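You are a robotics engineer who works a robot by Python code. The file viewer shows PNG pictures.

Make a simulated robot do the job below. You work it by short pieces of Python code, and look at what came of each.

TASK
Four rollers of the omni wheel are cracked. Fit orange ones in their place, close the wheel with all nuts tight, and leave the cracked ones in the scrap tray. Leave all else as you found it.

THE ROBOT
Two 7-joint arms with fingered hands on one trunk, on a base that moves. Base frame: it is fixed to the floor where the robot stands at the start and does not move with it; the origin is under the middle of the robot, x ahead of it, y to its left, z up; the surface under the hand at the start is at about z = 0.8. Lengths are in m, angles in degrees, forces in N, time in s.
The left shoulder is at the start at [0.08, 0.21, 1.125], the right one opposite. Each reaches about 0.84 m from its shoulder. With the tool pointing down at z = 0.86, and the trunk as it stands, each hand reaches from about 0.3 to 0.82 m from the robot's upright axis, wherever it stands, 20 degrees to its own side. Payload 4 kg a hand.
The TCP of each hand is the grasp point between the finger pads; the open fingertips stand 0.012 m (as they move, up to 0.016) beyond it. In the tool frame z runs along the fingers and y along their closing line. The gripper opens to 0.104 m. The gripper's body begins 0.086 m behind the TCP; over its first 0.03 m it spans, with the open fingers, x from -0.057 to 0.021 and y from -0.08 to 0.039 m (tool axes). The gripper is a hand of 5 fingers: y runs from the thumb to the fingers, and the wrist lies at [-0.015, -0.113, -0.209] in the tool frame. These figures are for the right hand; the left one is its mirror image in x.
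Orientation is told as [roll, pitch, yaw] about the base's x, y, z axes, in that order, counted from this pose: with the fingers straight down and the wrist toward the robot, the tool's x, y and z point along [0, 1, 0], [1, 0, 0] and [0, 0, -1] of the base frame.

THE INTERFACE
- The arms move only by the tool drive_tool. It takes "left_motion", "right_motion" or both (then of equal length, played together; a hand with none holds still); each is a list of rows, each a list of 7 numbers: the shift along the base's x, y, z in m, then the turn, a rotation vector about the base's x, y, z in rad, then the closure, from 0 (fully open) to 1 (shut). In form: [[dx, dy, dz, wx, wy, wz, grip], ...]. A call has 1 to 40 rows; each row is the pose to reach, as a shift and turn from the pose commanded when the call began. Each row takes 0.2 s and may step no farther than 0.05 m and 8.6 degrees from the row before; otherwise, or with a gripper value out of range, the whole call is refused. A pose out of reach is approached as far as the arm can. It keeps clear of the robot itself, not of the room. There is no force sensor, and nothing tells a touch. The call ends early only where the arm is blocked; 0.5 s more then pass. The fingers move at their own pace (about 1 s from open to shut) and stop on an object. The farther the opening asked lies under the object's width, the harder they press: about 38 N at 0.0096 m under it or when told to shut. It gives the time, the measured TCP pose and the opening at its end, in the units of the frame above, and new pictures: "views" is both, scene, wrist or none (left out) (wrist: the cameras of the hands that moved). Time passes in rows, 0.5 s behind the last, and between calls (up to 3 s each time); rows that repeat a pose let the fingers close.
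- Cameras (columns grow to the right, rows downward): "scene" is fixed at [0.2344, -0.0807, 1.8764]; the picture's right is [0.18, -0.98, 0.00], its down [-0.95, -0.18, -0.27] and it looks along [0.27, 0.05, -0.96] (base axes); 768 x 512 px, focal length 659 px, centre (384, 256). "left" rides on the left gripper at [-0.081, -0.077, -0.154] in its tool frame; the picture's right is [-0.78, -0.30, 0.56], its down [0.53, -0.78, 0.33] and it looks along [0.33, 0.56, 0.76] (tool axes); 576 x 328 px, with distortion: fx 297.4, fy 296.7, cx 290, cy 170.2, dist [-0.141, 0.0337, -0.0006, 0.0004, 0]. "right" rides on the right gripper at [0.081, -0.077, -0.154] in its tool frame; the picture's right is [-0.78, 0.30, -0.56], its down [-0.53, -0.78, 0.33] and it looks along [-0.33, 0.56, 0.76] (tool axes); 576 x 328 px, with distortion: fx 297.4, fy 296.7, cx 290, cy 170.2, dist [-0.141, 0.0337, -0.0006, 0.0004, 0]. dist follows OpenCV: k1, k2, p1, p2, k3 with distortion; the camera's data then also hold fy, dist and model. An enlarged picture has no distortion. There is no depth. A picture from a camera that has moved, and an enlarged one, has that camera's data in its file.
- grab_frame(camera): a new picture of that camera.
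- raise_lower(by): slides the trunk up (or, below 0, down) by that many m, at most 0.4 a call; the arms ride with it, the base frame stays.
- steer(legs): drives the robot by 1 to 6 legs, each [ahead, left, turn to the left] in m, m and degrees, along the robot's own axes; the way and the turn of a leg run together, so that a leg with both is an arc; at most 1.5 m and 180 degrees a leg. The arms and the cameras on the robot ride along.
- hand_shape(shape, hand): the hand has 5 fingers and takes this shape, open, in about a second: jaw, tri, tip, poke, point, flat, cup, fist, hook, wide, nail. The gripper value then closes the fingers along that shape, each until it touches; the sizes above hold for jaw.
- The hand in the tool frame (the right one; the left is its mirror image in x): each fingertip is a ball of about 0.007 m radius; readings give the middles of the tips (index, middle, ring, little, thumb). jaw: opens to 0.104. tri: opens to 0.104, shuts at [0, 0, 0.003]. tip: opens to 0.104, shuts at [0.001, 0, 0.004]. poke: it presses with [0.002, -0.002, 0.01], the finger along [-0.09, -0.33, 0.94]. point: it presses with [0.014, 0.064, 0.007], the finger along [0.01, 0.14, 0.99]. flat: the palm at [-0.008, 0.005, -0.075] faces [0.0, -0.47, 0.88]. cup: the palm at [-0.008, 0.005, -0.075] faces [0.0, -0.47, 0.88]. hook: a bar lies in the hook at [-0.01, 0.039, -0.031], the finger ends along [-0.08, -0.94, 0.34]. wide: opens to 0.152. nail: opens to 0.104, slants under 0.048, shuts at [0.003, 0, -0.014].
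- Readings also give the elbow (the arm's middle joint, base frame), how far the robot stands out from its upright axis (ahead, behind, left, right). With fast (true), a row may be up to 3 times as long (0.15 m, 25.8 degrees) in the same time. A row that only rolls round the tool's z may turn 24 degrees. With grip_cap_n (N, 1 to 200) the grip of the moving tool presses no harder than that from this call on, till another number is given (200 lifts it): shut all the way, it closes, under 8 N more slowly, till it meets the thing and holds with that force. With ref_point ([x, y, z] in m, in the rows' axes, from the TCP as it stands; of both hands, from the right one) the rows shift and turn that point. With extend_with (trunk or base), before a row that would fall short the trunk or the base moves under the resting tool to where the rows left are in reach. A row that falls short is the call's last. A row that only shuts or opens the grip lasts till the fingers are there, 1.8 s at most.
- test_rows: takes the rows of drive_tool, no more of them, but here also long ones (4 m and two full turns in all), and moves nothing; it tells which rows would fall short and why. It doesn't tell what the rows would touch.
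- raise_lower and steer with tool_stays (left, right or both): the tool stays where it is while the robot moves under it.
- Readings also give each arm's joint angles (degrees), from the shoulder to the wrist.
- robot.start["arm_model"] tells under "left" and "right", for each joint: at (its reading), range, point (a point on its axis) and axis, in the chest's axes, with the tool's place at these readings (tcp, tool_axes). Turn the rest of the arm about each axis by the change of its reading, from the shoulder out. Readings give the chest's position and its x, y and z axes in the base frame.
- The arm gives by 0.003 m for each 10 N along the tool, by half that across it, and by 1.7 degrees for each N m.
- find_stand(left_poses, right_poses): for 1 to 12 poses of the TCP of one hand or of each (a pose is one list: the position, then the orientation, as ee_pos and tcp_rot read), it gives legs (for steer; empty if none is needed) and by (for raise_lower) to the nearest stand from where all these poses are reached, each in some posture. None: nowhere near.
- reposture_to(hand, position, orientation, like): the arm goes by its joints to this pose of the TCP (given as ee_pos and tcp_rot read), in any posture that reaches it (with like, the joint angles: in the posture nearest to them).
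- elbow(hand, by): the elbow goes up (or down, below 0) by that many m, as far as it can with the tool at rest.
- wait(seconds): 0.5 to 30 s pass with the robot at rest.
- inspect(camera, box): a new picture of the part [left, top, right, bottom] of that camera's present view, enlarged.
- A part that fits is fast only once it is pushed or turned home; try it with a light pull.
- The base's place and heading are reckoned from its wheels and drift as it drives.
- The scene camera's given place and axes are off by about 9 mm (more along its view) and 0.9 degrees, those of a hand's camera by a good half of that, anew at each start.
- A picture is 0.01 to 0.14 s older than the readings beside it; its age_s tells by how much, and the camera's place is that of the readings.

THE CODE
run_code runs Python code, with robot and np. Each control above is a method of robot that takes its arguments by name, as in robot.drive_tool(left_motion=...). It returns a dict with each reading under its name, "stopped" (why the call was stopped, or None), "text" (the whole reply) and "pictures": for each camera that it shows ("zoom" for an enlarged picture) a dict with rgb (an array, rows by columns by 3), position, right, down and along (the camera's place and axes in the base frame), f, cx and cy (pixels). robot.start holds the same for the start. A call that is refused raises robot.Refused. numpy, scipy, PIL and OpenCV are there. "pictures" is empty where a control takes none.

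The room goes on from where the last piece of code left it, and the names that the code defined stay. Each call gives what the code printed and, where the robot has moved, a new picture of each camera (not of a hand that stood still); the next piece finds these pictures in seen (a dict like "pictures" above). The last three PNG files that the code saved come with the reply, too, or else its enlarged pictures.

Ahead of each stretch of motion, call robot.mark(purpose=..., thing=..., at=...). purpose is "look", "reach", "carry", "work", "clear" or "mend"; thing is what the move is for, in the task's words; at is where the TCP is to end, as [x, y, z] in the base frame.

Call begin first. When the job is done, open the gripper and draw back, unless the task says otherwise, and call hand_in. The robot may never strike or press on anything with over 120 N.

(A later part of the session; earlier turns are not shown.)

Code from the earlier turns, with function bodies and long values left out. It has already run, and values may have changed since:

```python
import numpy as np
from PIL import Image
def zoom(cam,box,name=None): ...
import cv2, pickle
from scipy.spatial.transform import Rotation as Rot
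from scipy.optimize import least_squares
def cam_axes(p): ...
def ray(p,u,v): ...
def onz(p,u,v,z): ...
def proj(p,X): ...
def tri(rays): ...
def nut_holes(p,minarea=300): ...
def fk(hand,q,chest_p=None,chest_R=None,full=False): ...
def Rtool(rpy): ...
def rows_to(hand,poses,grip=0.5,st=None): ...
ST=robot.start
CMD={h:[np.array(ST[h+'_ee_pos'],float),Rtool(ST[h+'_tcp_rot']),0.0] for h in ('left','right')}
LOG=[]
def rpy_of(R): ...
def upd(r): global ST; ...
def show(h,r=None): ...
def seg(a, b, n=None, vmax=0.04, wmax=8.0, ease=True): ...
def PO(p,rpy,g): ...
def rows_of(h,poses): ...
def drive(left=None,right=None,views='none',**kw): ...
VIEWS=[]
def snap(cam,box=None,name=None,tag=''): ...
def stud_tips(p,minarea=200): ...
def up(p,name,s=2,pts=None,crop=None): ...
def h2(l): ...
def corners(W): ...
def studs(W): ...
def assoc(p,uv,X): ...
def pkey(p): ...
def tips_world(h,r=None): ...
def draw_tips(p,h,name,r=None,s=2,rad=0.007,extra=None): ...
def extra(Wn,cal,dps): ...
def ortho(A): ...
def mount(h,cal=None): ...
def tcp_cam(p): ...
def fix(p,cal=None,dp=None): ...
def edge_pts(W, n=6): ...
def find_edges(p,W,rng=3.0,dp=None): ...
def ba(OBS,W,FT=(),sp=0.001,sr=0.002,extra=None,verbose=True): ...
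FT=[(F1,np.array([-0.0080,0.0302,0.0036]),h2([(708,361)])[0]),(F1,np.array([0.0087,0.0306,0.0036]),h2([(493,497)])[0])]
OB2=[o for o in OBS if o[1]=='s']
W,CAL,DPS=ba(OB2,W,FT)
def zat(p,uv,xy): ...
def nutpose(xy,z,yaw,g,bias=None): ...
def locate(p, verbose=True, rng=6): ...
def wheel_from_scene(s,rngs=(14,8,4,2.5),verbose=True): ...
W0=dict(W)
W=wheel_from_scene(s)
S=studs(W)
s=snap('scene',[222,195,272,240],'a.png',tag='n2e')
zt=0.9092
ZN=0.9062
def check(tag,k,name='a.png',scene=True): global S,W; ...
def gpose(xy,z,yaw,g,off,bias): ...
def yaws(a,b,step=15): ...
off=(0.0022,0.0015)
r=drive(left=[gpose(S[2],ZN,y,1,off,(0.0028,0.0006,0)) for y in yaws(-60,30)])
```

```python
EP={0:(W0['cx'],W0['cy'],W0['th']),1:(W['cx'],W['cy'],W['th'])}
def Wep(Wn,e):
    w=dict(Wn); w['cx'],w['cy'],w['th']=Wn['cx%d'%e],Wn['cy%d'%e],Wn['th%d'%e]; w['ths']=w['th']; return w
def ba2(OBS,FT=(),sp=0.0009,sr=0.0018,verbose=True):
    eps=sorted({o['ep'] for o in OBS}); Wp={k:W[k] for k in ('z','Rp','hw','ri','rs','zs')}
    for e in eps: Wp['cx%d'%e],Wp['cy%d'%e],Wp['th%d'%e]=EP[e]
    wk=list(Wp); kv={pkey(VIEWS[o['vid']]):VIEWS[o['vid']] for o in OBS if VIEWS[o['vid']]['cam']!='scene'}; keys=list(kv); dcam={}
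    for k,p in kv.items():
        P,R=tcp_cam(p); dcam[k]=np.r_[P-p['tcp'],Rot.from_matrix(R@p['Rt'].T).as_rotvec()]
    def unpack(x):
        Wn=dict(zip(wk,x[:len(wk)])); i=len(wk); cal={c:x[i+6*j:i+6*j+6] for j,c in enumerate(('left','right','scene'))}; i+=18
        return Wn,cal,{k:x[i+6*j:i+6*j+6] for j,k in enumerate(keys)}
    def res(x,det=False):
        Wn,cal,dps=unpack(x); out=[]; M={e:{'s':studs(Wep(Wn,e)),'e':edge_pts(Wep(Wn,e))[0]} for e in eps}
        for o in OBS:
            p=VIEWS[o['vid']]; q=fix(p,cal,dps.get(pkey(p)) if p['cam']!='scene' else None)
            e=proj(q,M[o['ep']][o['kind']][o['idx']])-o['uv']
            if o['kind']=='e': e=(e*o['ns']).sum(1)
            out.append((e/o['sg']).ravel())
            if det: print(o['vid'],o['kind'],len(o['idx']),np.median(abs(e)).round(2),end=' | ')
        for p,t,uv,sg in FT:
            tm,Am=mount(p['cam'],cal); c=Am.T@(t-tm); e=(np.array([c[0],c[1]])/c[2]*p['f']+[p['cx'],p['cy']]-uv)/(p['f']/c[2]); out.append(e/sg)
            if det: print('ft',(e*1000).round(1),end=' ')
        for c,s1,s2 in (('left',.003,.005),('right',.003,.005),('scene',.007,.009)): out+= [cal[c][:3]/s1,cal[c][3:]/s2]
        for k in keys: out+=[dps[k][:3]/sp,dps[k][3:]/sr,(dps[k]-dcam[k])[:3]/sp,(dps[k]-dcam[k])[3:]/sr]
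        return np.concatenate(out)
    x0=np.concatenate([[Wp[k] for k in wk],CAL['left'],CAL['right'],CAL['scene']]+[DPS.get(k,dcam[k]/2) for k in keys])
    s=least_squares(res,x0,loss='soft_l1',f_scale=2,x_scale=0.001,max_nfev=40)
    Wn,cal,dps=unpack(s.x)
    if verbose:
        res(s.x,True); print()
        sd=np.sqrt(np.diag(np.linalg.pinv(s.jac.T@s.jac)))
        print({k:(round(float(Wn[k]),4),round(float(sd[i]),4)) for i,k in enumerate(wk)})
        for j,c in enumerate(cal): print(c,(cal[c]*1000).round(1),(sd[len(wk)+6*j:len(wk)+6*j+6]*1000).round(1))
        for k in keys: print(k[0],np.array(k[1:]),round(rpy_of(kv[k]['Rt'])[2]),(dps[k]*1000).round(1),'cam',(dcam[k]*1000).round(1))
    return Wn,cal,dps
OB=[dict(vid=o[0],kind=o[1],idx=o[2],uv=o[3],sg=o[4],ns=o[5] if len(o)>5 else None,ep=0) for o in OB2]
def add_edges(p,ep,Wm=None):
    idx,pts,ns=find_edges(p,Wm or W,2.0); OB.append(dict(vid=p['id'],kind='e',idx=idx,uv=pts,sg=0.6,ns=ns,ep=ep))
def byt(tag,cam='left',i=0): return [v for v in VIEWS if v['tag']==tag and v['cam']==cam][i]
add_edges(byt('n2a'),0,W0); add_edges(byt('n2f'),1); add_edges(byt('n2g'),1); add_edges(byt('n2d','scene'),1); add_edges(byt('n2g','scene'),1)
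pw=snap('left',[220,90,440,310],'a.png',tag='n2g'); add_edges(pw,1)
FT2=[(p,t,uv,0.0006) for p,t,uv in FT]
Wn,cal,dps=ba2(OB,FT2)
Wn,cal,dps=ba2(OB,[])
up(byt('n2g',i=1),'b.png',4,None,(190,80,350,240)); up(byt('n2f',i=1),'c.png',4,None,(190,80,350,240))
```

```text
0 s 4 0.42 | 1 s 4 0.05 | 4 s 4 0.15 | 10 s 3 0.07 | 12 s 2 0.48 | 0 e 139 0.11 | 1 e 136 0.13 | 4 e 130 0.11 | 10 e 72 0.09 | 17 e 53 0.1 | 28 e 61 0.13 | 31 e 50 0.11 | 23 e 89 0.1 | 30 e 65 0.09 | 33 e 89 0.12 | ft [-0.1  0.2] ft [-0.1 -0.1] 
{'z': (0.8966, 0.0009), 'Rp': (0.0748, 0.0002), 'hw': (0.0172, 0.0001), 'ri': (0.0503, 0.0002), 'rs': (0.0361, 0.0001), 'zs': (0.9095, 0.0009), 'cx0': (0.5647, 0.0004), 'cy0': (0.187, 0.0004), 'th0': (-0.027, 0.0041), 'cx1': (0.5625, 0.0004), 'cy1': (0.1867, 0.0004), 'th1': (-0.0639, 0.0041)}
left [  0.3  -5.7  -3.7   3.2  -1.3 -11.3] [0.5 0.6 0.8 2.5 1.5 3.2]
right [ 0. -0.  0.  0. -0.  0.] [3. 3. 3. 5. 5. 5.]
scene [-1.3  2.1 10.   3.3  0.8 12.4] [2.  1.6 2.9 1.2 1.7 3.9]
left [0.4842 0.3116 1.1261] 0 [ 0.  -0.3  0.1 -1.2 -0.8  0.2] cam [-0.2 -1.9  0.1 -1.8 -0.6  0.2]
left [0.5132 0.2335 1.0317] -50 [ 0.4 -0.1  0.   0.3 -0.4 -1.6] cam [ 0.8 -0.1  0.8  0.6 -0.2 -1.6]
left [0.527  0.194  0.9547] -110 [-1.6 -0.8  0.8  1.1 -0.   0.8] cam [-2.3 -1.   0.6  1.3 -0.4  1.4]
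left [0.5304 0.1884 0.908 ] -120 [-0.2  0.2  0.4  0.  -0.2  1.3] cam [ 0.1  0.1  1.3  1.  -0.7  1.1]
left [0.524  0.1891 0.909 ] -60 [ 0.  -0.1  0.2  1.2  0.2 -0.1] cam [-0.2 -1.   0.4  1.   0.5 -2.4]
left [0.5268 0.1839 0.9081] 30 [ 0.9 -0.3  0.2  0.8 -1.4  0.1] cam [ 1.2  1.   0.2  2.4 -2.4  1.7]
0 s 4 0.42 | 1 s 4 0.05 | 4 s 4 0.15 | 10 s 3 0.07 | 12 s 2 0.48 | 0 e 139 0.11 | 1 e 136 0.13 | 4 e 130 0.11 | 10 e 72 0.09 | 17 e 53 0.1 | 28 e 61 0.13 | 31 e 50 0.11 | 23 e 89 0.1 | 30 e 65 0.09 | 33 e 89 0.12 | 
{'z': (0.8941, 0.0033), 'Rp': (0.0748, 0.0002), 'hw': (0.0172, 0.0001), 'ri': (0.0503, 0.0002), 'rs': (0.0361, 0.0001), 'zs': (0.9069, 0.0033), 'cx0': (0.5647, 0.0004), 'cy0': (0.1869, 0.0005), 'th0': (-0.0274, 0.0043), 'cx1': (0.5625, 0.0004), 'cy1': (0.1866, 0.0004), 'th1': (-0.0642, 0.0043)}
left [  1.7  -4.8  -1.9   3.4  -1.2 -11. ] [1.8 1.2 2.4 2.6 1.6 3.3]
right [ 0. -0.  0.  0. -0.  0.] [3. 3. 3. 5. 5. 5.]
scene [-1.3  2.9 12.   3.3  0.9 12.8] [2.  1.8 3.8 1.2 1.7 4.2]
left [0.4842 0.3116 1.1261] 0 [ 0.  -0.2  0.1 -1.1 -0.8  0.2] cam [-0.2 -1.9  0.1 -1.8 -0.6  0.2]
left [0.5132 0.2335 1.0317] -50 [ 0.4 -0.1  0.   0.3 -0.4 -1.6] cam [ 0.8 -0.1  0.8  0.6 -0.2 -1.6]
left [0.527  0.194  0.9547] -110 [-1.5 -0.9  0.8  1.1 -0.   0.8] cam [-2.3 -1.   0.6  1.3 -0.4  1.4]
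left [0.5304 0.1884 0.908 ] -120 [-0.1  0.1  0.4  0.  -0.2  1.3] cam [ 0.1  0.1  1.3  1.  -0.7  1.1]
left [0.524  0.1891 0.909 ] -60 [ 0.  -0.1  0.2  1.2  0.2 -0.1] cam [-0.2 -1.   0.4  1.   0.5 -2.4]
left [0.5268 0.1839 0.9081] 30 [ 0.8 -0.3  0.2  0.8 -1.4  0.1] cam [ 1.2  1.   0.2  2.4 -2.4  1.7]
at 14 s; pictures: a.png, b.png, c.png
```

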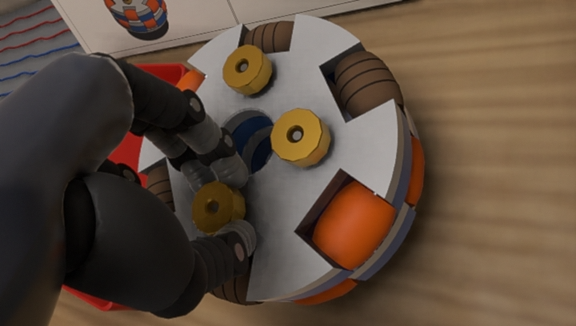

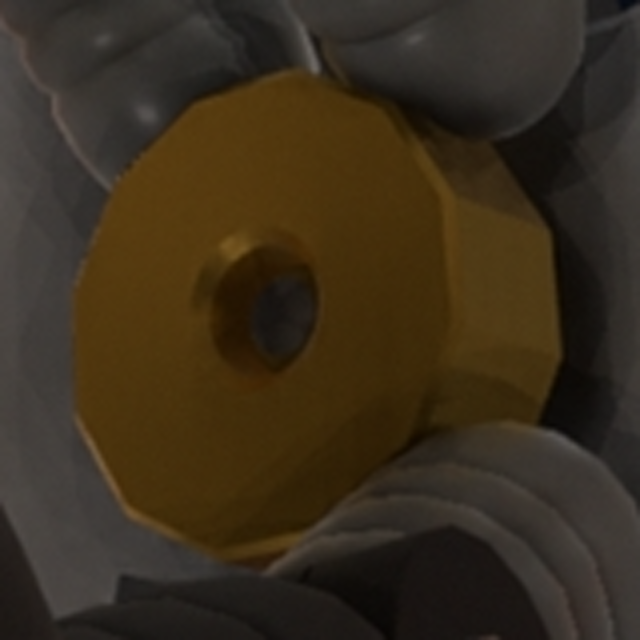

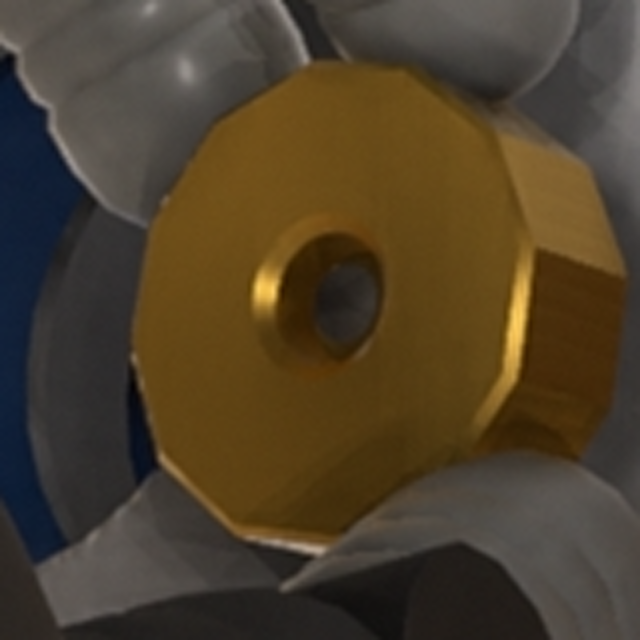

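```python
Wn,CAL,dps=ba2(OB,FT2,verbose=False); DPS.update(dps)
for e in (0,1): EP[e]=(Wn['cx%d'%e],Wn['cy%d'%e],Wn['th%d'%e])
W={k:v for k,v in Wep(Wn,1).items() if k in W}; S=studs(W); print(S)
ys=yaws(30,120); a=CMD['left'][0]-gpose(S[2],0.9066,30,1,(0.0012,0.0012),(0.0023,0.0022,0))[0]
ps=[gpose(S[2],0.9066,y,1,(0.0012,0.0012),np.array((0.0023,0.0022,0))+a*max(0,1-(i+1)/4)) for i,y in enumerate(ys)]
r=drive(left=ps); print(r['left_fingertips'],r['chest position'],r['left_joint angles'])
p1=check('n2h',2)
```

```text
[[0.59849618 0.18437351 0.90947252]
 [0.56480227 0.22267172 0.90947252]
 [0.52650407 0.18897782 0.90947252]
 [0.56019797 0.15067961 0.90947252]]
left t 16.2 pos [0.5308, 0.1891, 0.9095] rot [-0.5, -0.5, 120.5] w 0.0203 err [ 0.4 -1.6  2.9] [ 0.7 -0.2  0.5] stop None
[[-0.0087, 0.0139, 0.0042], [0.0073, 0.0181, 0.0028], [0.0251, -0.0035, -0.065], [0.0365, -0.0062, -0.0712], [-0.0024, -0.0148, 0.0016]] [0.0038, 0.0002, 1.1206] [12.6, 99.3, -107.8, 57.4, 95.4, -115.7, 160.7]
wheel n 22 med 0.05 0.5626 0.1866 -3.72
locate n 60 rms 0.07 dp [-0.1  0.5 -0.7 -2.7  0.5 -2.6] cam [-0.4  0.   0.2 -3.   0.1  0.7] true tcp [0.5307 0.1896 0.9088] true-cmd [ 0.2 -1.2  2.2]
stud in tool [ 3.9  1.6 -0.7]
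at 16 s; pictures: scene, left, a.png
```

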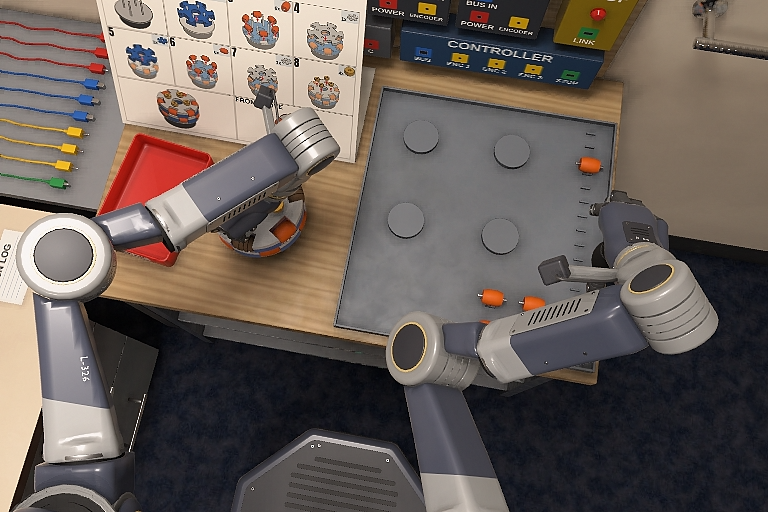

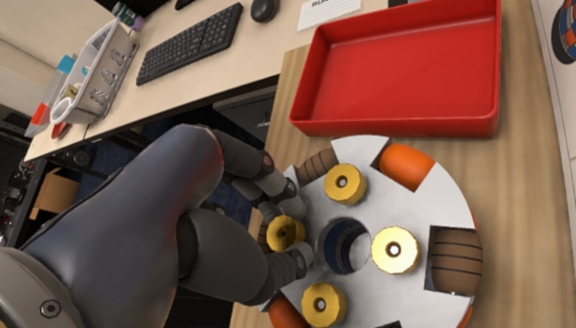

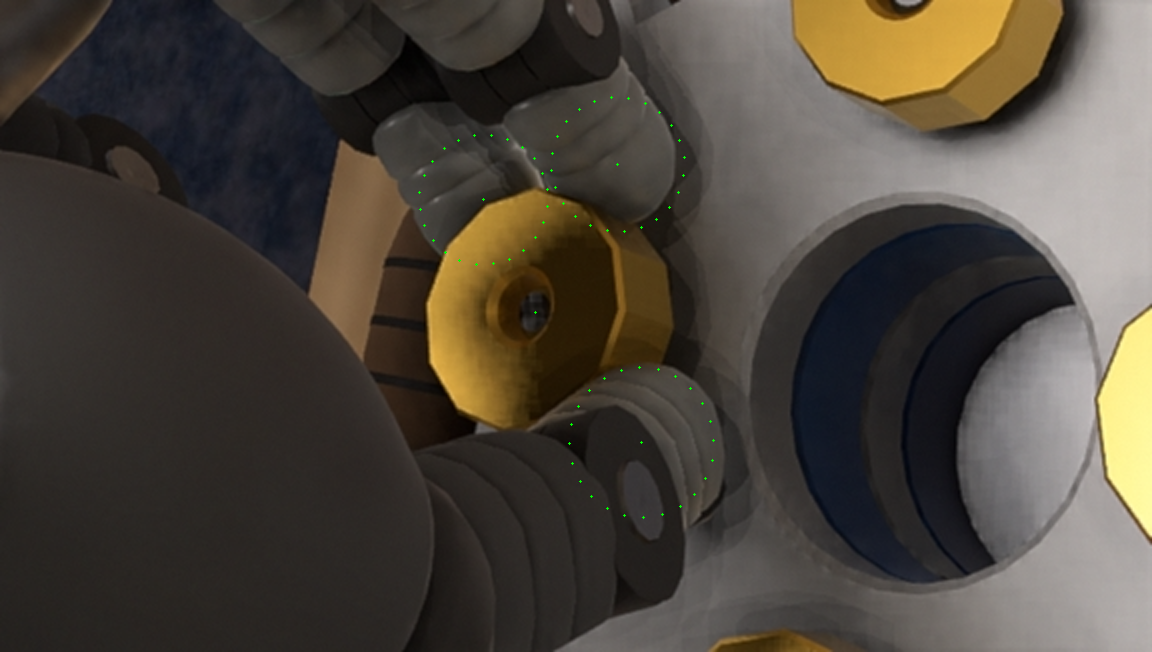

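```python
def nut_fit(p,uvs,xy):
    q=fix(p)
    def f(x): return [np.linalg.norm(onz(q,*uv,x[0])[:2]-xy)-x[1] for uv in uvs]
    s=least_squares(f,[0.912,0.0123]); a=[np.degrees(np.arctan2(*(onz(q,*uv,s.x[0])[:2]-xy)[::-1])) for uv in uvs]
    ph=np.degrees(np.angle(np.mean(np.exp(1j*np.radians(a)*12))))/12%30
    print('z',round(s.x[0],4),'rise',round((s.x[0]-W['z']-0.015)*1000,2),'r',round(s.x[1],4),'phase',round(ph,1),'res',np.round(np.std(s.fun)*1000,2))
nut_fit(p1,h2([(535,188),(482,204),(443,246),(427,307),(433,368),(468,415),(520,429),(582,205),(612,247),(622,308),(606,368)]),S[2,:2])
def h4(l,x0,y0): return [((x+.5)/4-.5+x0,(y+.5)/4-.5+y0) for x,y in l]
nut_fit(byt('n2g',i=1),h4([(300,72),(385,110),(440,200),(450,320),(425,420),(190,103),(112,190),(75,295),(77,420),(125,520),(220,563)],190,80),S[2,:2])
nut_fit(byt('n2f',i=1),h4([(310,63),(405,67),(480,135),(525,250),(512,375),(215,127),(150,235),(133,355),(160,465),(235,540)],190,80),S[2,:2])
print(ST['text'])
```

```text
z 0.9121 rise 0.47 r 0.0122 phase 4.5 res 0.26
z 0.912 rise 0.36 r 0.0121 phase 1.0 res 0.35
z 0.9112 rise -0.4 r 0.0122 phase 16.1 res 0.41
time: 16.2
left_ee_pos: [0.5308, 0.1891, 0.9095]
left_tcp_rot: [-0.5, -0.5, 120.5]
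left_grip_width: 0.0203
left_shape: tri
left_fingertips: [[-0.0087, 0.0139, 0.0042], [0.0073, 0.0181, 0.0028], [0.0251, -0.0035, -0.065], [0.0365, -0.0062, -0.0712], [-0.0024, -0.0148, 0.0016]]
left_joint angles: [12.6, 99.3, -107.8, 57.4, 95.4, -115.7, 160.7]
left_elbow: [0.3655, 0.2925, 1.1762]
right_ee_pos: [0.52, -0.3011, 1.0494]
right_tcp_rot: [0.0, 0.1, 0.0]
right_grip_width: 0.1036
right_shape: jaw
right_fingertips: [[0.006, 0.0581, 0.003], [-0.0111, 0.0589, 0.0042], [-0.0279, 0.0594, 0.0004], [-0.0435, 0.057, -0.0188], [0.0004, -0.059, 0.0028]]
right_joint angles: [-15.8, 77.1, 43.8, 97.0, -39.3, -116.1, -46.4]
right_elbow: [0.3523, -0.1178, 1.0394]
left joints allow a turn about the tool's z of: [70.0, -20.0]
trunk travel left (down, up): [-0.5, 0.34]
robot x, y, heading: [0.0005, 0.0002, -0.1]
stands out: [0.633, 0.27, 0.368, 0.367]
chest position: [0.0038, 0.0002, 1.1206]
chest axes: [[1.0, 0.0002, -0.0035], [-0.0002, 1.0, -0.0001], [0.0035, 0.0001, 1.0]]
at 16 s; pictures: none, as the robot has not moved
```

```python
OFF=(-0.0007,0.0002); BI=np.array([0.0012,0.0015,0.0])
def npose(k,z,yaw,g): return gpose(S[k],z,yaw,g,OFF,BI)
def blend(ps,n=3):
    # fade the present command's offset into a list of poses
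    return ps
GO=0.655
c=CMD['left']
ps=[[c[0],c[1],GO]]+[npose(2,0.9076,120,GO)]+[npose(2,0.9076,y,GO) for y in yaws(120,-120,20)]
r=drive(left=ps); print(r['left_fingertips'],r['chest position'],r['left_joint angles'])
p1=check('n2i',2)
```

```text
left t 20.6 pos [0.5265, 0.1891, 0.9095] rot [0.0, -0.3, -119.9] w 0.0341 err [-1.9 -1.2  1.9] [-0.3  0.1  0.1] stop None
[[-0.0088, 0.0252, 0.0037], [0.009, 0.0252, 0.0042], [0.0249, -0.0062, -0.0561], [0.036, -0.0081, -0.0624], [0.0005, -0.0246, 0.0021]] [0.0032, 0.0011, 1.1218] [34.2, 85.6, -81.8, 53.5, 118.5, -99.8, -96.6]
wheel n 90 med 0.11 0.5625 0.1866 -3.64
locate n 50 rms 0.1 dp [-0.4 -0.6 -0.5 -0.3 -0.3  1.3] cam [ 1.  -0.9 -0.3  0.6  1.5  2.4] true tcp [0.5261 0.1885 0.909 ] true-cmd [-2.3 -1.8  1.4]
stud in tool [ 0.1 -0.6 -0.5]
at 21 s; pictures: scene, left, a.png
```

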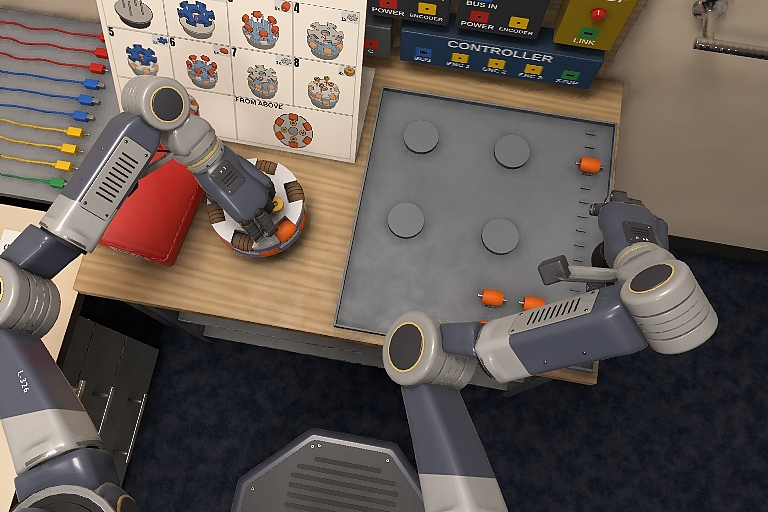

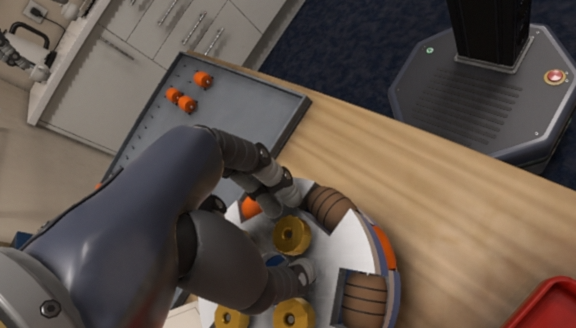

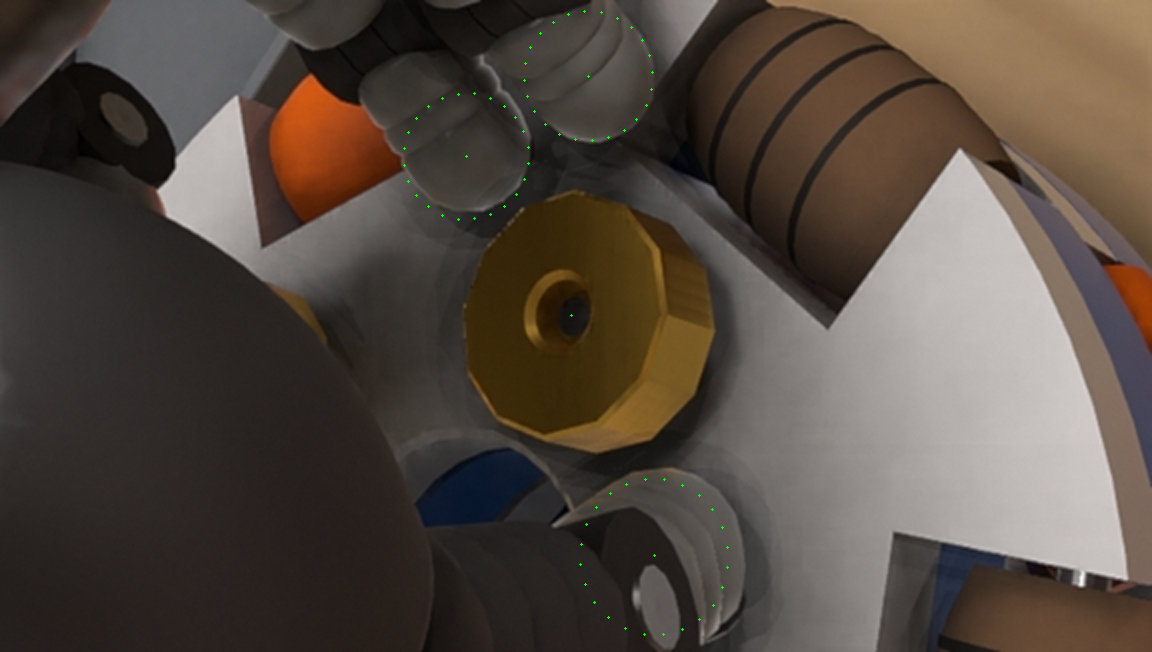

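```python
nut_fit(p1,h2([(578,190),(627,207),(658,250),(666,316),(640,378),(597,425),(546,438),(498,420),(470,367),(465,305),(482,252),(525,205)]),S[2,:2])
OFF=(-0.0007,0.0006); BI=np.array([0.0016,0.0017,0.0])
c=CMD['left']; ys=yaws(-120,120,16)
ps=[[c[0],c[1],1.0]]+[npose(2,0.9076+0.002*(i+1)/len(ys),y,1.0) for i,y in enumerate(ys)]
r=drive(left=ps); print(r['left_fingertips'],r['chest position'],r['left_joint angles'])
p1=check('n2j',2)
```

```text
z 0.9114 rise -0.24 r 0.0123 phase 1.5 res 0.18
left t 24.8 pos [0.5272, 0.1896, 0.9097] rot [-0.3, -0.1, 120.7] w 0.0168 err [-0.6 -0.2  0.1] [ 0.2 -0.2  0.7] stop None
[[-0.009, 0.0156, 0.0034], [0.009, 0.0147, 0.003], [0.0253, -0.0046, -0.0655], [0.0377, -0.005, -0.071], [0.0008, -0.0167, 0.0035]] [0.0041, 0.0015, 1.12] [11.0, 104.7, -117.5, 58.8, 105.2, -110.5, 160.6]
wheel n 20 med 0.06 0.5626 0.1866 -3.68
locate n 67 rms 0.08 dp [-0.6 -0.9  0.3 -0.  -0.7 -4.6] cam [-0.4 -0.4  1.9 -0.4  2.2 -2.7] true tcp [0.5266 0.1887 0.91  ] true-cmd [-1.2 -1.1  0.4]
stud in tool [-0.1  0.3  0.5]
at 25 s; pictures: scene, left, a.png
```

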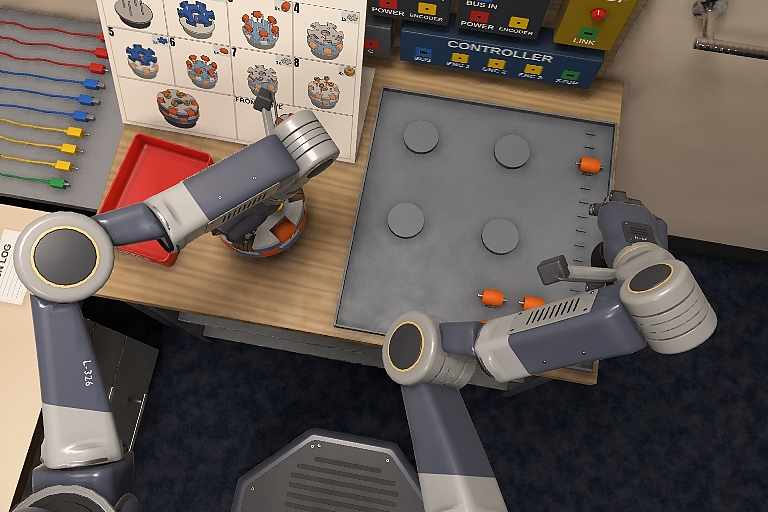

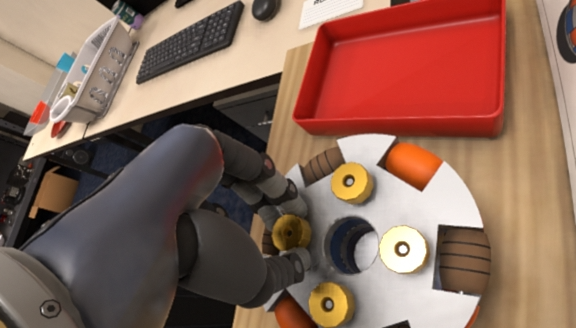

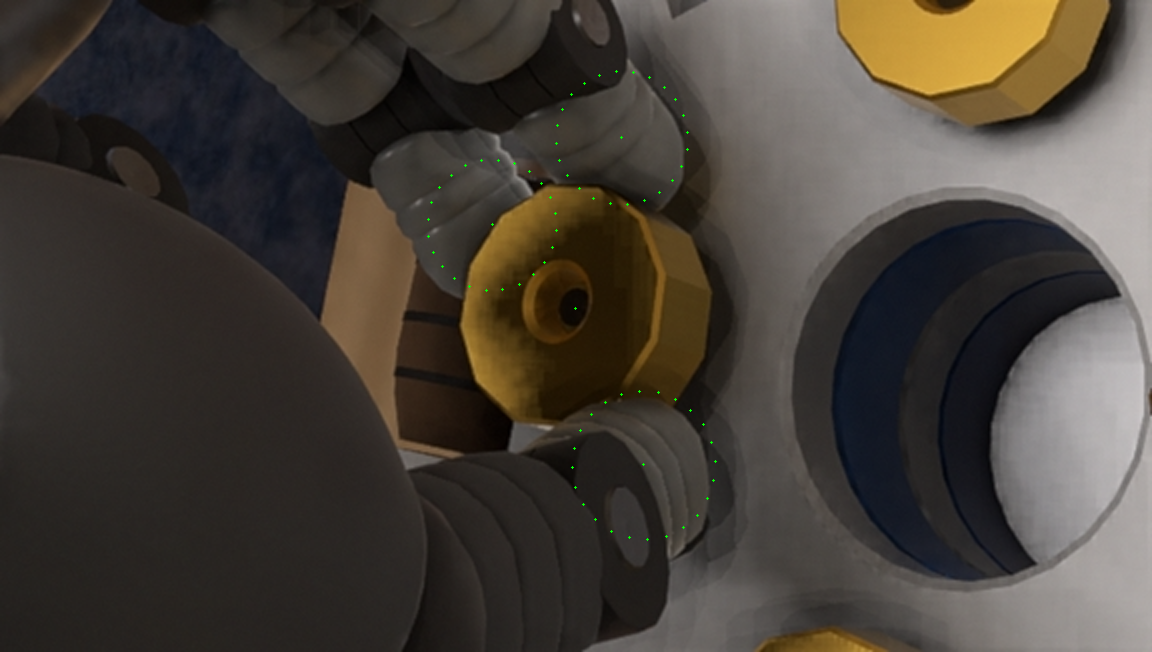

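```python
from scipy.spatial import ConvexHull
def nut_verts(c,ph,R=None,r=0.01245,h=0.015,ch=0.0006):
    a=np.radians(ph+30*np.arange(12)); V=[]
    for rr,zz in ((r-ch,0),(r,ch),(r,h-ch),(r-ch,h)): V.append(np.c_[rr*np.cos(a),rr*np.sin(a),np.full(12,zz)])
    V=np.vstack(V)
    if R is not None: V=(V-[0,0,h/2])@R.T+[0,0,h/2]
    return V+c
def ymask(p):
    im=cv2.GaussianBlur(p['rgb'],(0,0),0.8); hsv=cv2.cvtColor(im,cv2.COLOR_RGB2HSV)
    return ((hsv[...,0]>=15)&(hsv[...,0]<=34)&(hsv[...,1]>=140)&(hsv[...,2]>28)).astype(np.uint8)
def nut_sil(p,c0,free='z',name=None,verbose=True):
    q=fix(p); m=ymask(p); uv0=proj(q,nut_verts(np.array(c0),0)); cen=uv0.mean(0); rad=np.linalg.norm(uv0-cen,axis=1).max()
    cs,_=cv2.findContours(m,cv2.RETR_EXTERNAL,cv2.CHAIN_APPROX_NONE); B=np.vstack([c[:,0] for c in cs if len(c)>60]).astype(float)
    B=B[np.linalg.norm(B-cen,axis=1)<rad*1.45]; best=None
    def cc(x): return np.array(c0)+([0,0,x[0]] if free=='z' else [x[0],x[2],0])
    def f(x):
        H=ConvexHull(proj(q,nut_verts(cc(x),x[1]))).equations; return (B@H[:,:2].T+H[:,2]).max(1)+0.5
    for ph in (0,10,20):
        s=least_squares(f,[0,ph]+([] if free=='z' else [0]),loss='cauchy',f_scale=0.7,x_scale=[.001,5]+([] if free=='z' else [.001]),diff_step=None)
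        if best is None or s.cost<best.cost: best=s
    c=cc(best.x)
    if verbose: print('nut',c.round(4),'rise',round((c[2]-W['z'])*1000,2),'phase',round(best.x[1]%30,1),'inl',(abs(best.fun)<1).sum(),len(B))
    if name: up(p,name,2,proj(q,nut_verts(c,best.x[1])))
    return c,best.x[1]%30
for t in ('n2f','n2g','n2h','n2i','n2j'):
    pa=byt(t); DPS.pop(pkey(pa),None); locate(pa,False); nut_sil(byt(t,i=1),[S[2,0],S[2,1],W['z']],name='a.png')
for k in (0,1,3): nut_sil(byt('n2j'),[S[k,0],S[k,1],W['z']])
```

```text
nut [0.5265 0.189  0.8965] rise -0.08 phase 13.1 inl 134 350
nut [0.5265 0.189  0.8972] rise 0.57 phase 28.7 inl 187 351
nut [0.5265 0.189  0.8982] rise 1.59 phase 4.5 inl 174 361
nut [0.5265 0.189  0.8968] rise 0.22 phase 1.1 inl 173 369
nut [0.5265 0.189  0.8987] rise 2.06 phase 15.7 inl 147 367
nut [0.5985 0.1844 0.9099] rise 13.26 phase 28.7 inl 63 159
nut [0.5648 0.2227 0.8964] rise -0.24 phase 30.0 inl 78 203
nut [0.5602 0.1507 0.8968] rise 0.19 phase 3.2 inl 125 240
at 25 s; pictures: a.png
```

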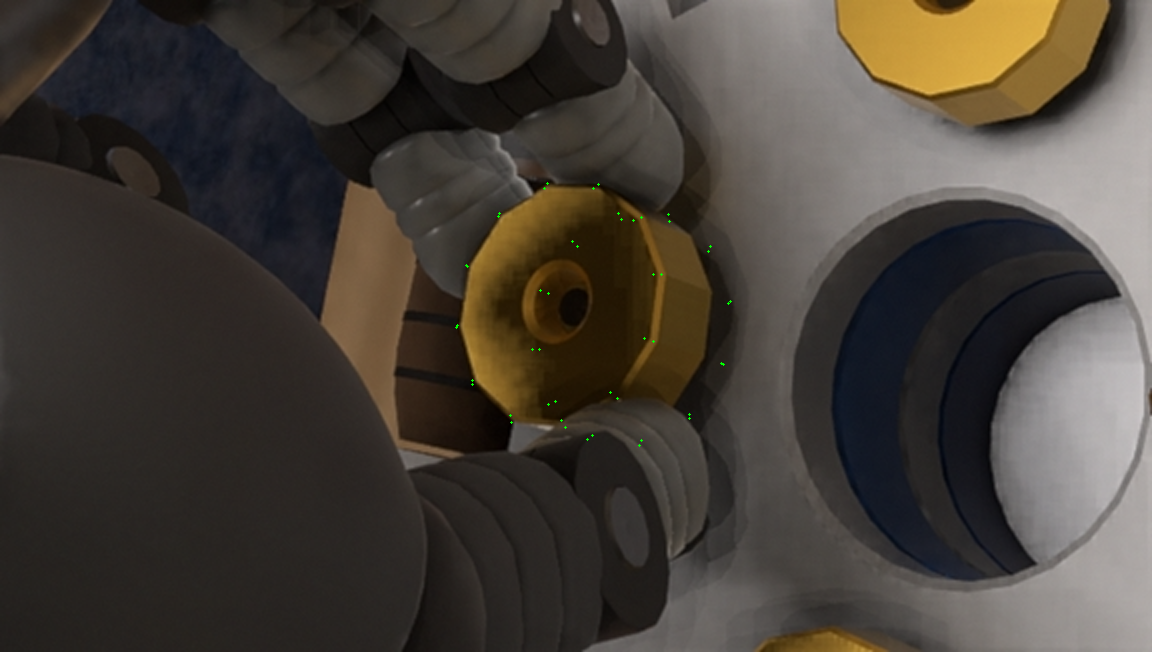

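```python
def nut_verts(c,ph,R=None,r=0.0123,h=0.015,ch=0.0006,z0=0.0036):
    a=np.radians(ph+30*np.arange(12)); V=[]
    for rr,zz in ((r-ch,z0),(r,z0+ch),(r,h-ch),(r-ch,h)): V.append(np.c_[rr*np.cos(a),rr*np.sin(a),np.full(12,zz)])
    V=np.vstack(V)
    if R is not None: V=(V-[0,0,h/2])@R.T+[0,0,h/2]
    return V+c
for t in ('n2f','n2g','n2h','n2i','n2j'): nut_sil(byt(t,i=1),[S[2,0],S[2,1],W['z']])
r=drive(left=[npose(2,0.9116,120,1.0),npose(2,0.9136,120,1.0)]); print(r['left_fingertips'],r['chest position'])
p1=check('n2k',2); nut_sil(p1,[S[2,0],S[2,1],W['z']+0.003],name='b.png')
```

```text
nut [0.5265 0.189  0.8968] rise 0.23 phase 14.9 inl 148 350
nut [0.5265 0.189  0.8975] rise 0.86 phase 29.9 inl 226 351
nut [0.5265 0.189  0.8983] rise 1.7 phase 4.5 inl 184 361
nut [0.5265 0.189  0.8971] rise 0.44 phase 2.5 inl 209 369
nut [0.5265 0.189  0.8987] rise 2.09 phase 13.7 inl 192 367
left t 25.5 pos [0.5266, 0.189, 0.9111] rot [0.0, 0.0, 120.2] w 0.0153 err [-1.2 -0.8 -2.5] [0.  0.  0.2] stop None
[[-0.0092, 0.0153, 0.0053], [0.009, 0.0147, 0.0041], [0.0253, -0.0046, -0.0655], [0.0377, -0.005, -0.071], [0.0008, -0.0167, 0.0035]] [0.0048, 0.0027, 1.1214]
wheel n 22 med 0.07 0.5626 0.1866 -3.68
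locate n 68 rms 0.07 dp [ 0.4 -0.1 -0.1  0.2 -0.8  0. ] cam [ 1.2 -0.7  1.1 -0.3  0.2  2. ] true tcp [0.527  0.1889 0.911 ] true-cmd [-0.8 -0.9 -2.6]
stud in tool [0.4 0.3 1.5]
nut [0.5265 0.189  0.8988] rise 2.14 phase 13.6 inl 199 373
at 25 s; pictures: scene, a.png, b.png
```

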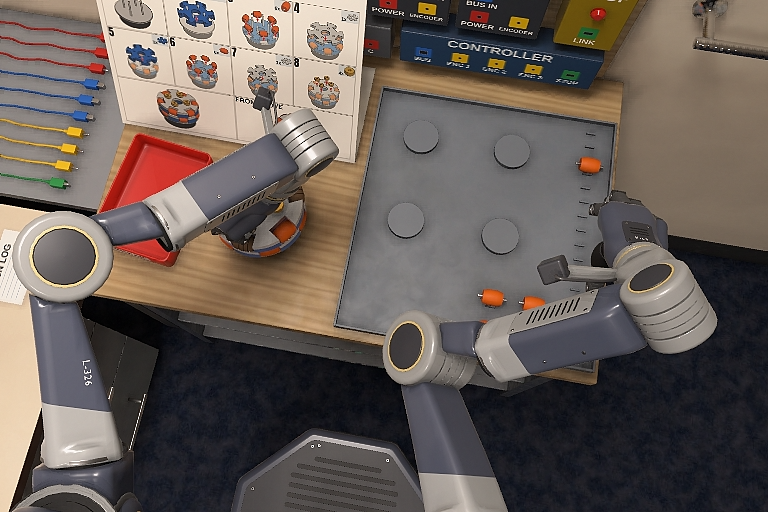

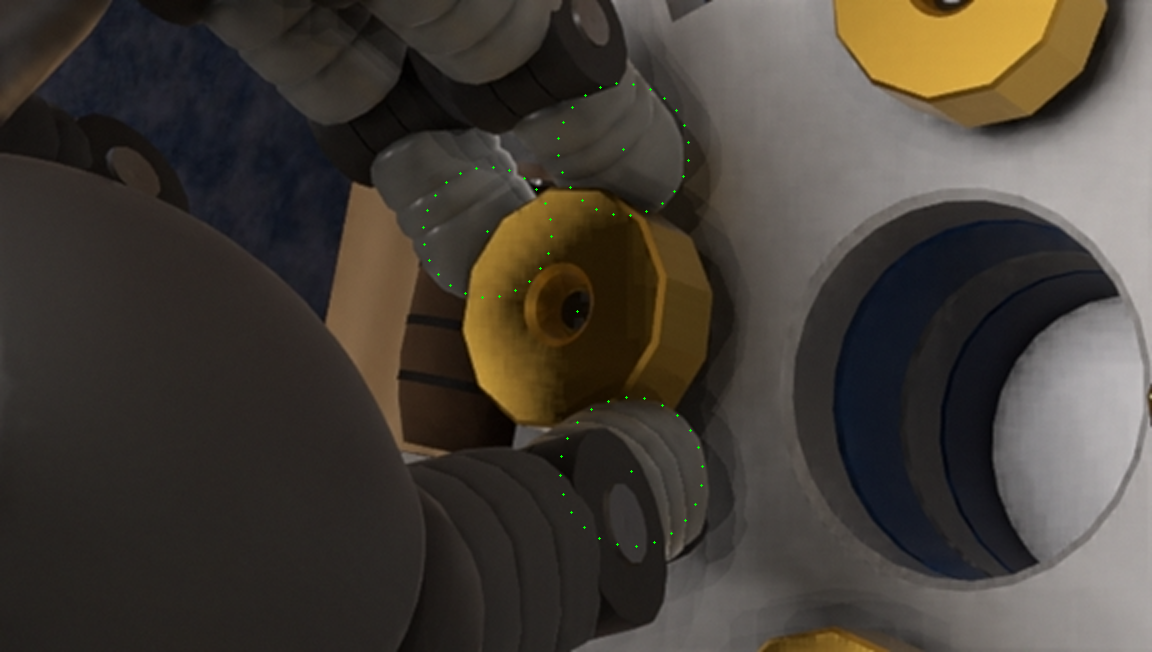

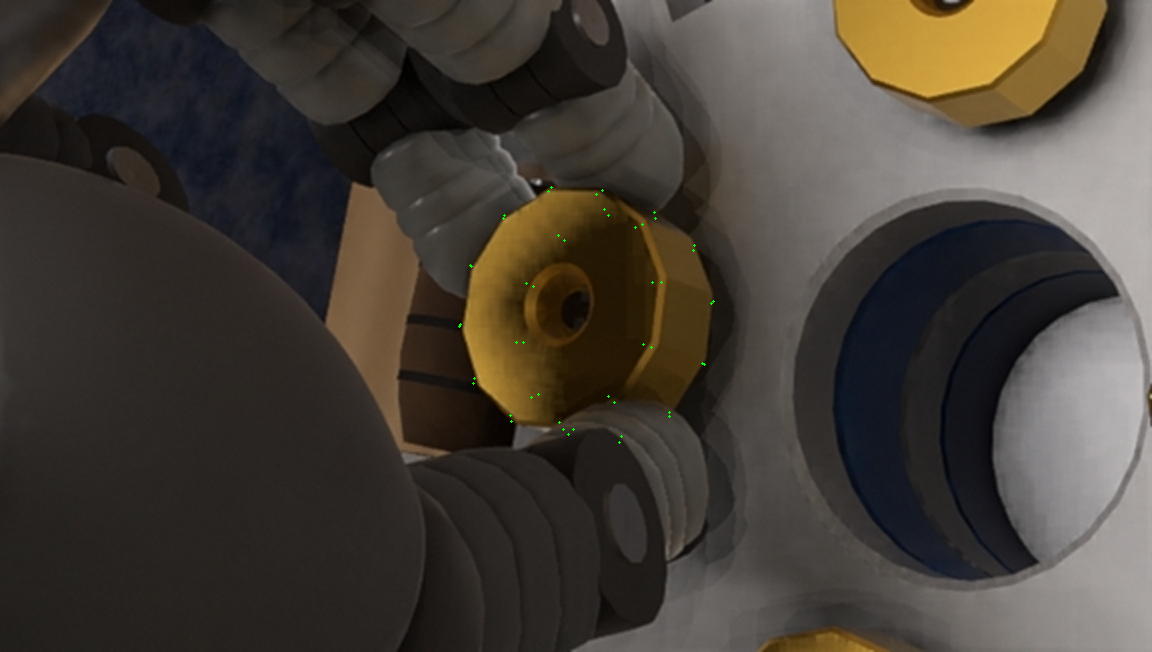

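```python
r=drive(left=[npose(2,0.9105,120,0.66),npose(2,0.9105,120,0.64),npose(2,0.926,116,0.64)]); print(r['left_fingertips'],r['chest position'])
p1=check('n2l',2,scene=False); nut_sil(p1,[S[2,0],S[2,1],W['z']+0.002],name='b.png')
```

```text
left t 27.4 pos [0.5267, 0.1888, 0.9266] rot [0.1, 0.0, 116.2] w 0.0363 err [-1.  -1.   0.6] [-0.   0.1  0.2] stop None
[[-0.0089, 0.0261, 0.0042], [0.0083, 0.0267, 0.0039], [0.0244, -0.0066, -0.0567], [0.0359, -0.008, -0.0619], [-0.0008, -0.0269, 0.0032]] [0.0037, 0.0008, 1.1207]
locate n 73 rms 0.09 dp [-0.3 -0.2 -0.3 -0.2 -1.4 -0.8] cam [ 0.2  0.  -0.  -0.  -0.5  0. ] true tcp [0.5264 0.1886 0.9263] true-cmd [-1.4 -1.2  0.3]
stud in tool [-0.3  0.2 16.8]
nut [0.5265 0.189  0.8992] rise 2.6 phase 14.9 inl 218 355
at 27 s; pictures: scene, left, a.png, b.png
```

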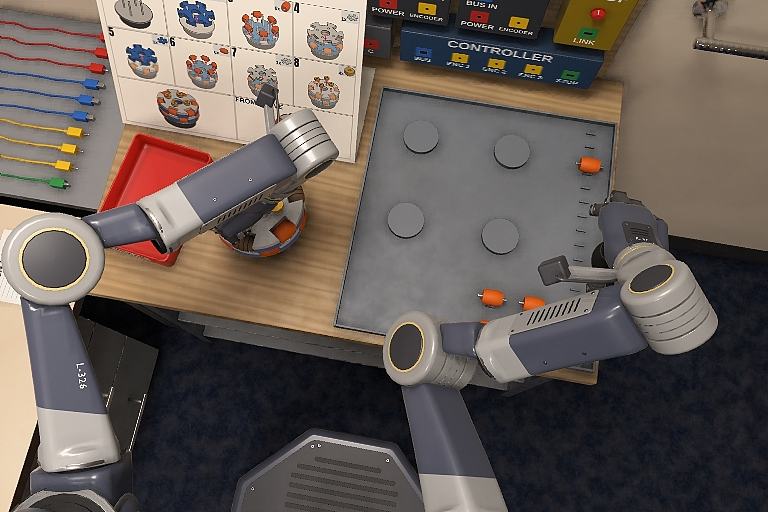

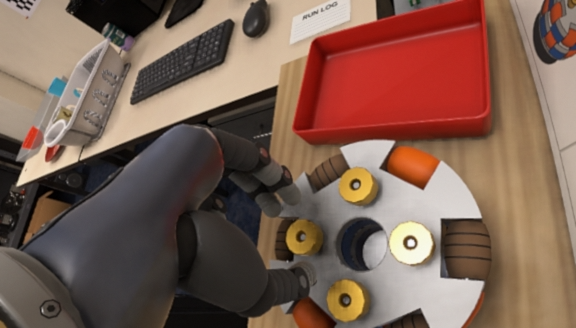

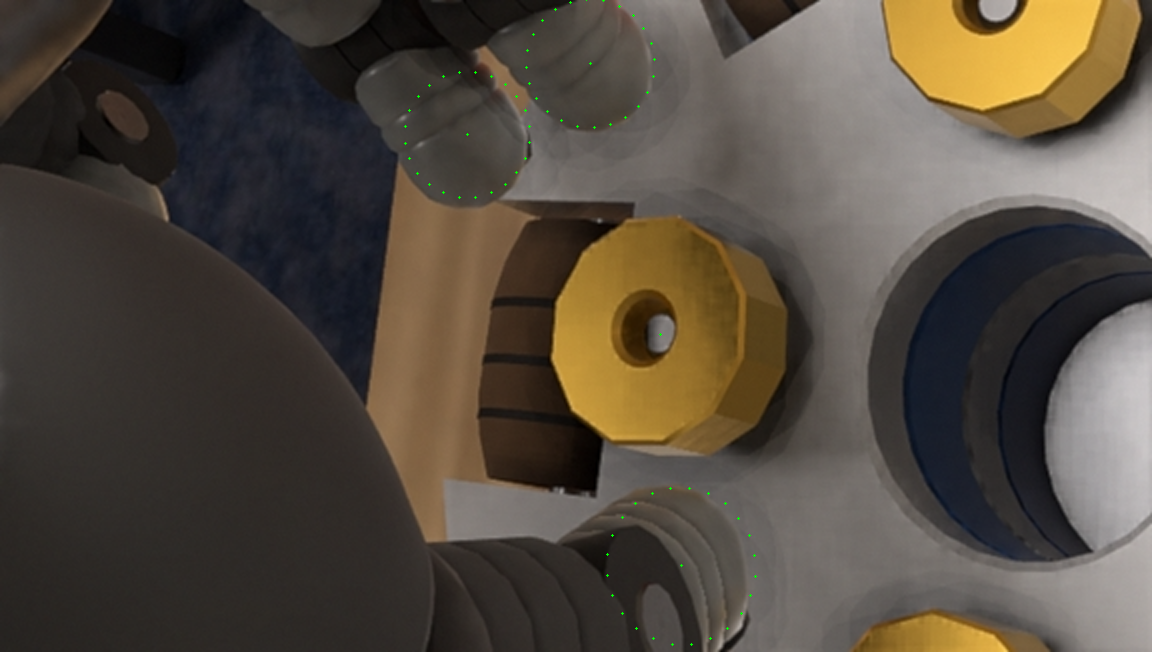

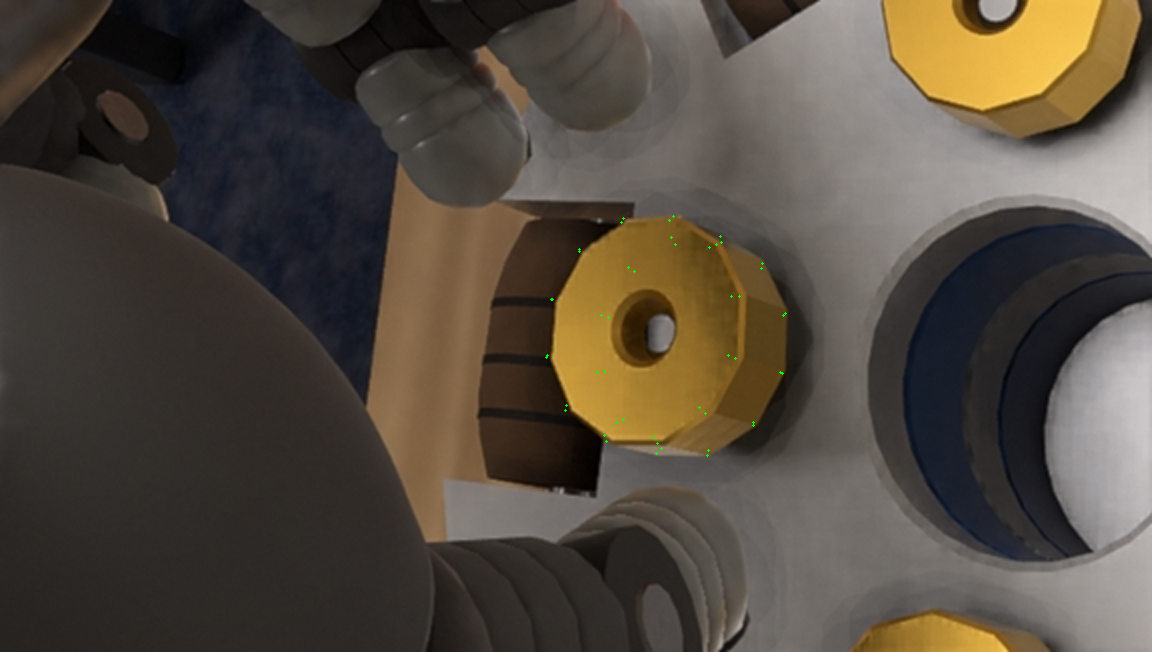

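```python
ps=[npose(2,0.926,y,0.64) for y in yaws(116,-108,23)]+[npose(2,0.918,-115,0.65),npose(2,0.9085,-120,0.655)]
r=drive(left=ps); print(r['left_fingertips'],r['chest position'],r['left_joint angles'])
p1=check('n2m',2); nut_sil(p1,[S[2,0],S[2,1],W['z']+0.002])
Wk=W; W=dict(W); W['cx'],W['cy'],W['th']=EP[0]; W['ths']=W['th']; pa=byt('n2a'); S0_=studs(W); nut_sil(pa,[S0_[2,0],S0_[2,1],W['z']]); W=Wk
nut_sil(byt('n2i'),[S[2,0],S[2,1],W['z']]); nut_sil(byt('n2m'),[S[2,0],S[2,1],W['z']])
ims=[]
for v in (pa,byt('n2i'),byt('n2m')):
    ims.append(cv2.resize(v['rgb'][100:180,170:260],None,fx=5,fy=5,interpolation=cv2.INTER_CUBIC))
Image.fromarray(np.clip(np.hstack(ims)*1.8,0,255).astype(np.uint8)).save('b.png')
```

```text
left t 30.5 pos [0.5266, 0.1895, 0.9095] rot [0.1, -0.4, -120.3] w 0.0351 err [-2.4 -1.3  1. ] [-0.4  0.1 -0.3] stop None
[[-0.0093, 0.0242, 0.0033], [0.0084, 0.0252, 0.0043], [0.0244, -0.0066, -0.0567], [0.0359, -0.008, -0.0619], [0.0, -0.0258, 0.0031]] [0.0029, 0.0001, 1.1248] [33.8, 83.7, -78.3, 53.3, 115.0, -101.5, -96.3]
wheel n 90 med 0.09 0.5626 0.1866 -3.61
locate n 50 rms 0.07 dp [-0.5 -0.2 -0.3  1.1 -0.2  0. ] cam [-0.5 -1.  -1.1  1.7  1.8 -0.2] true tcp [0.5261 0.1893 0.9092] true-cmd [-2.9 -1.6  0.7]
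stud in tool [ 0.5  0.  -0.3]
nut [0.5265 0.189  0.8976] rise 1.02 phase 15.8 inl 219 365
nut [0.5287 0.188  0.897 ] rise 0.36 phase 25.7 inl 138 192
nut [0.5265 0.189  0.8973] rise 0.7 phase 2.8 inl 137 193
nut [0.5265 0.189  0.8978] rise 1.17 phase 15.8 inl 128 194
at 30 s; pictures: scene, left, a.png, b.png
```

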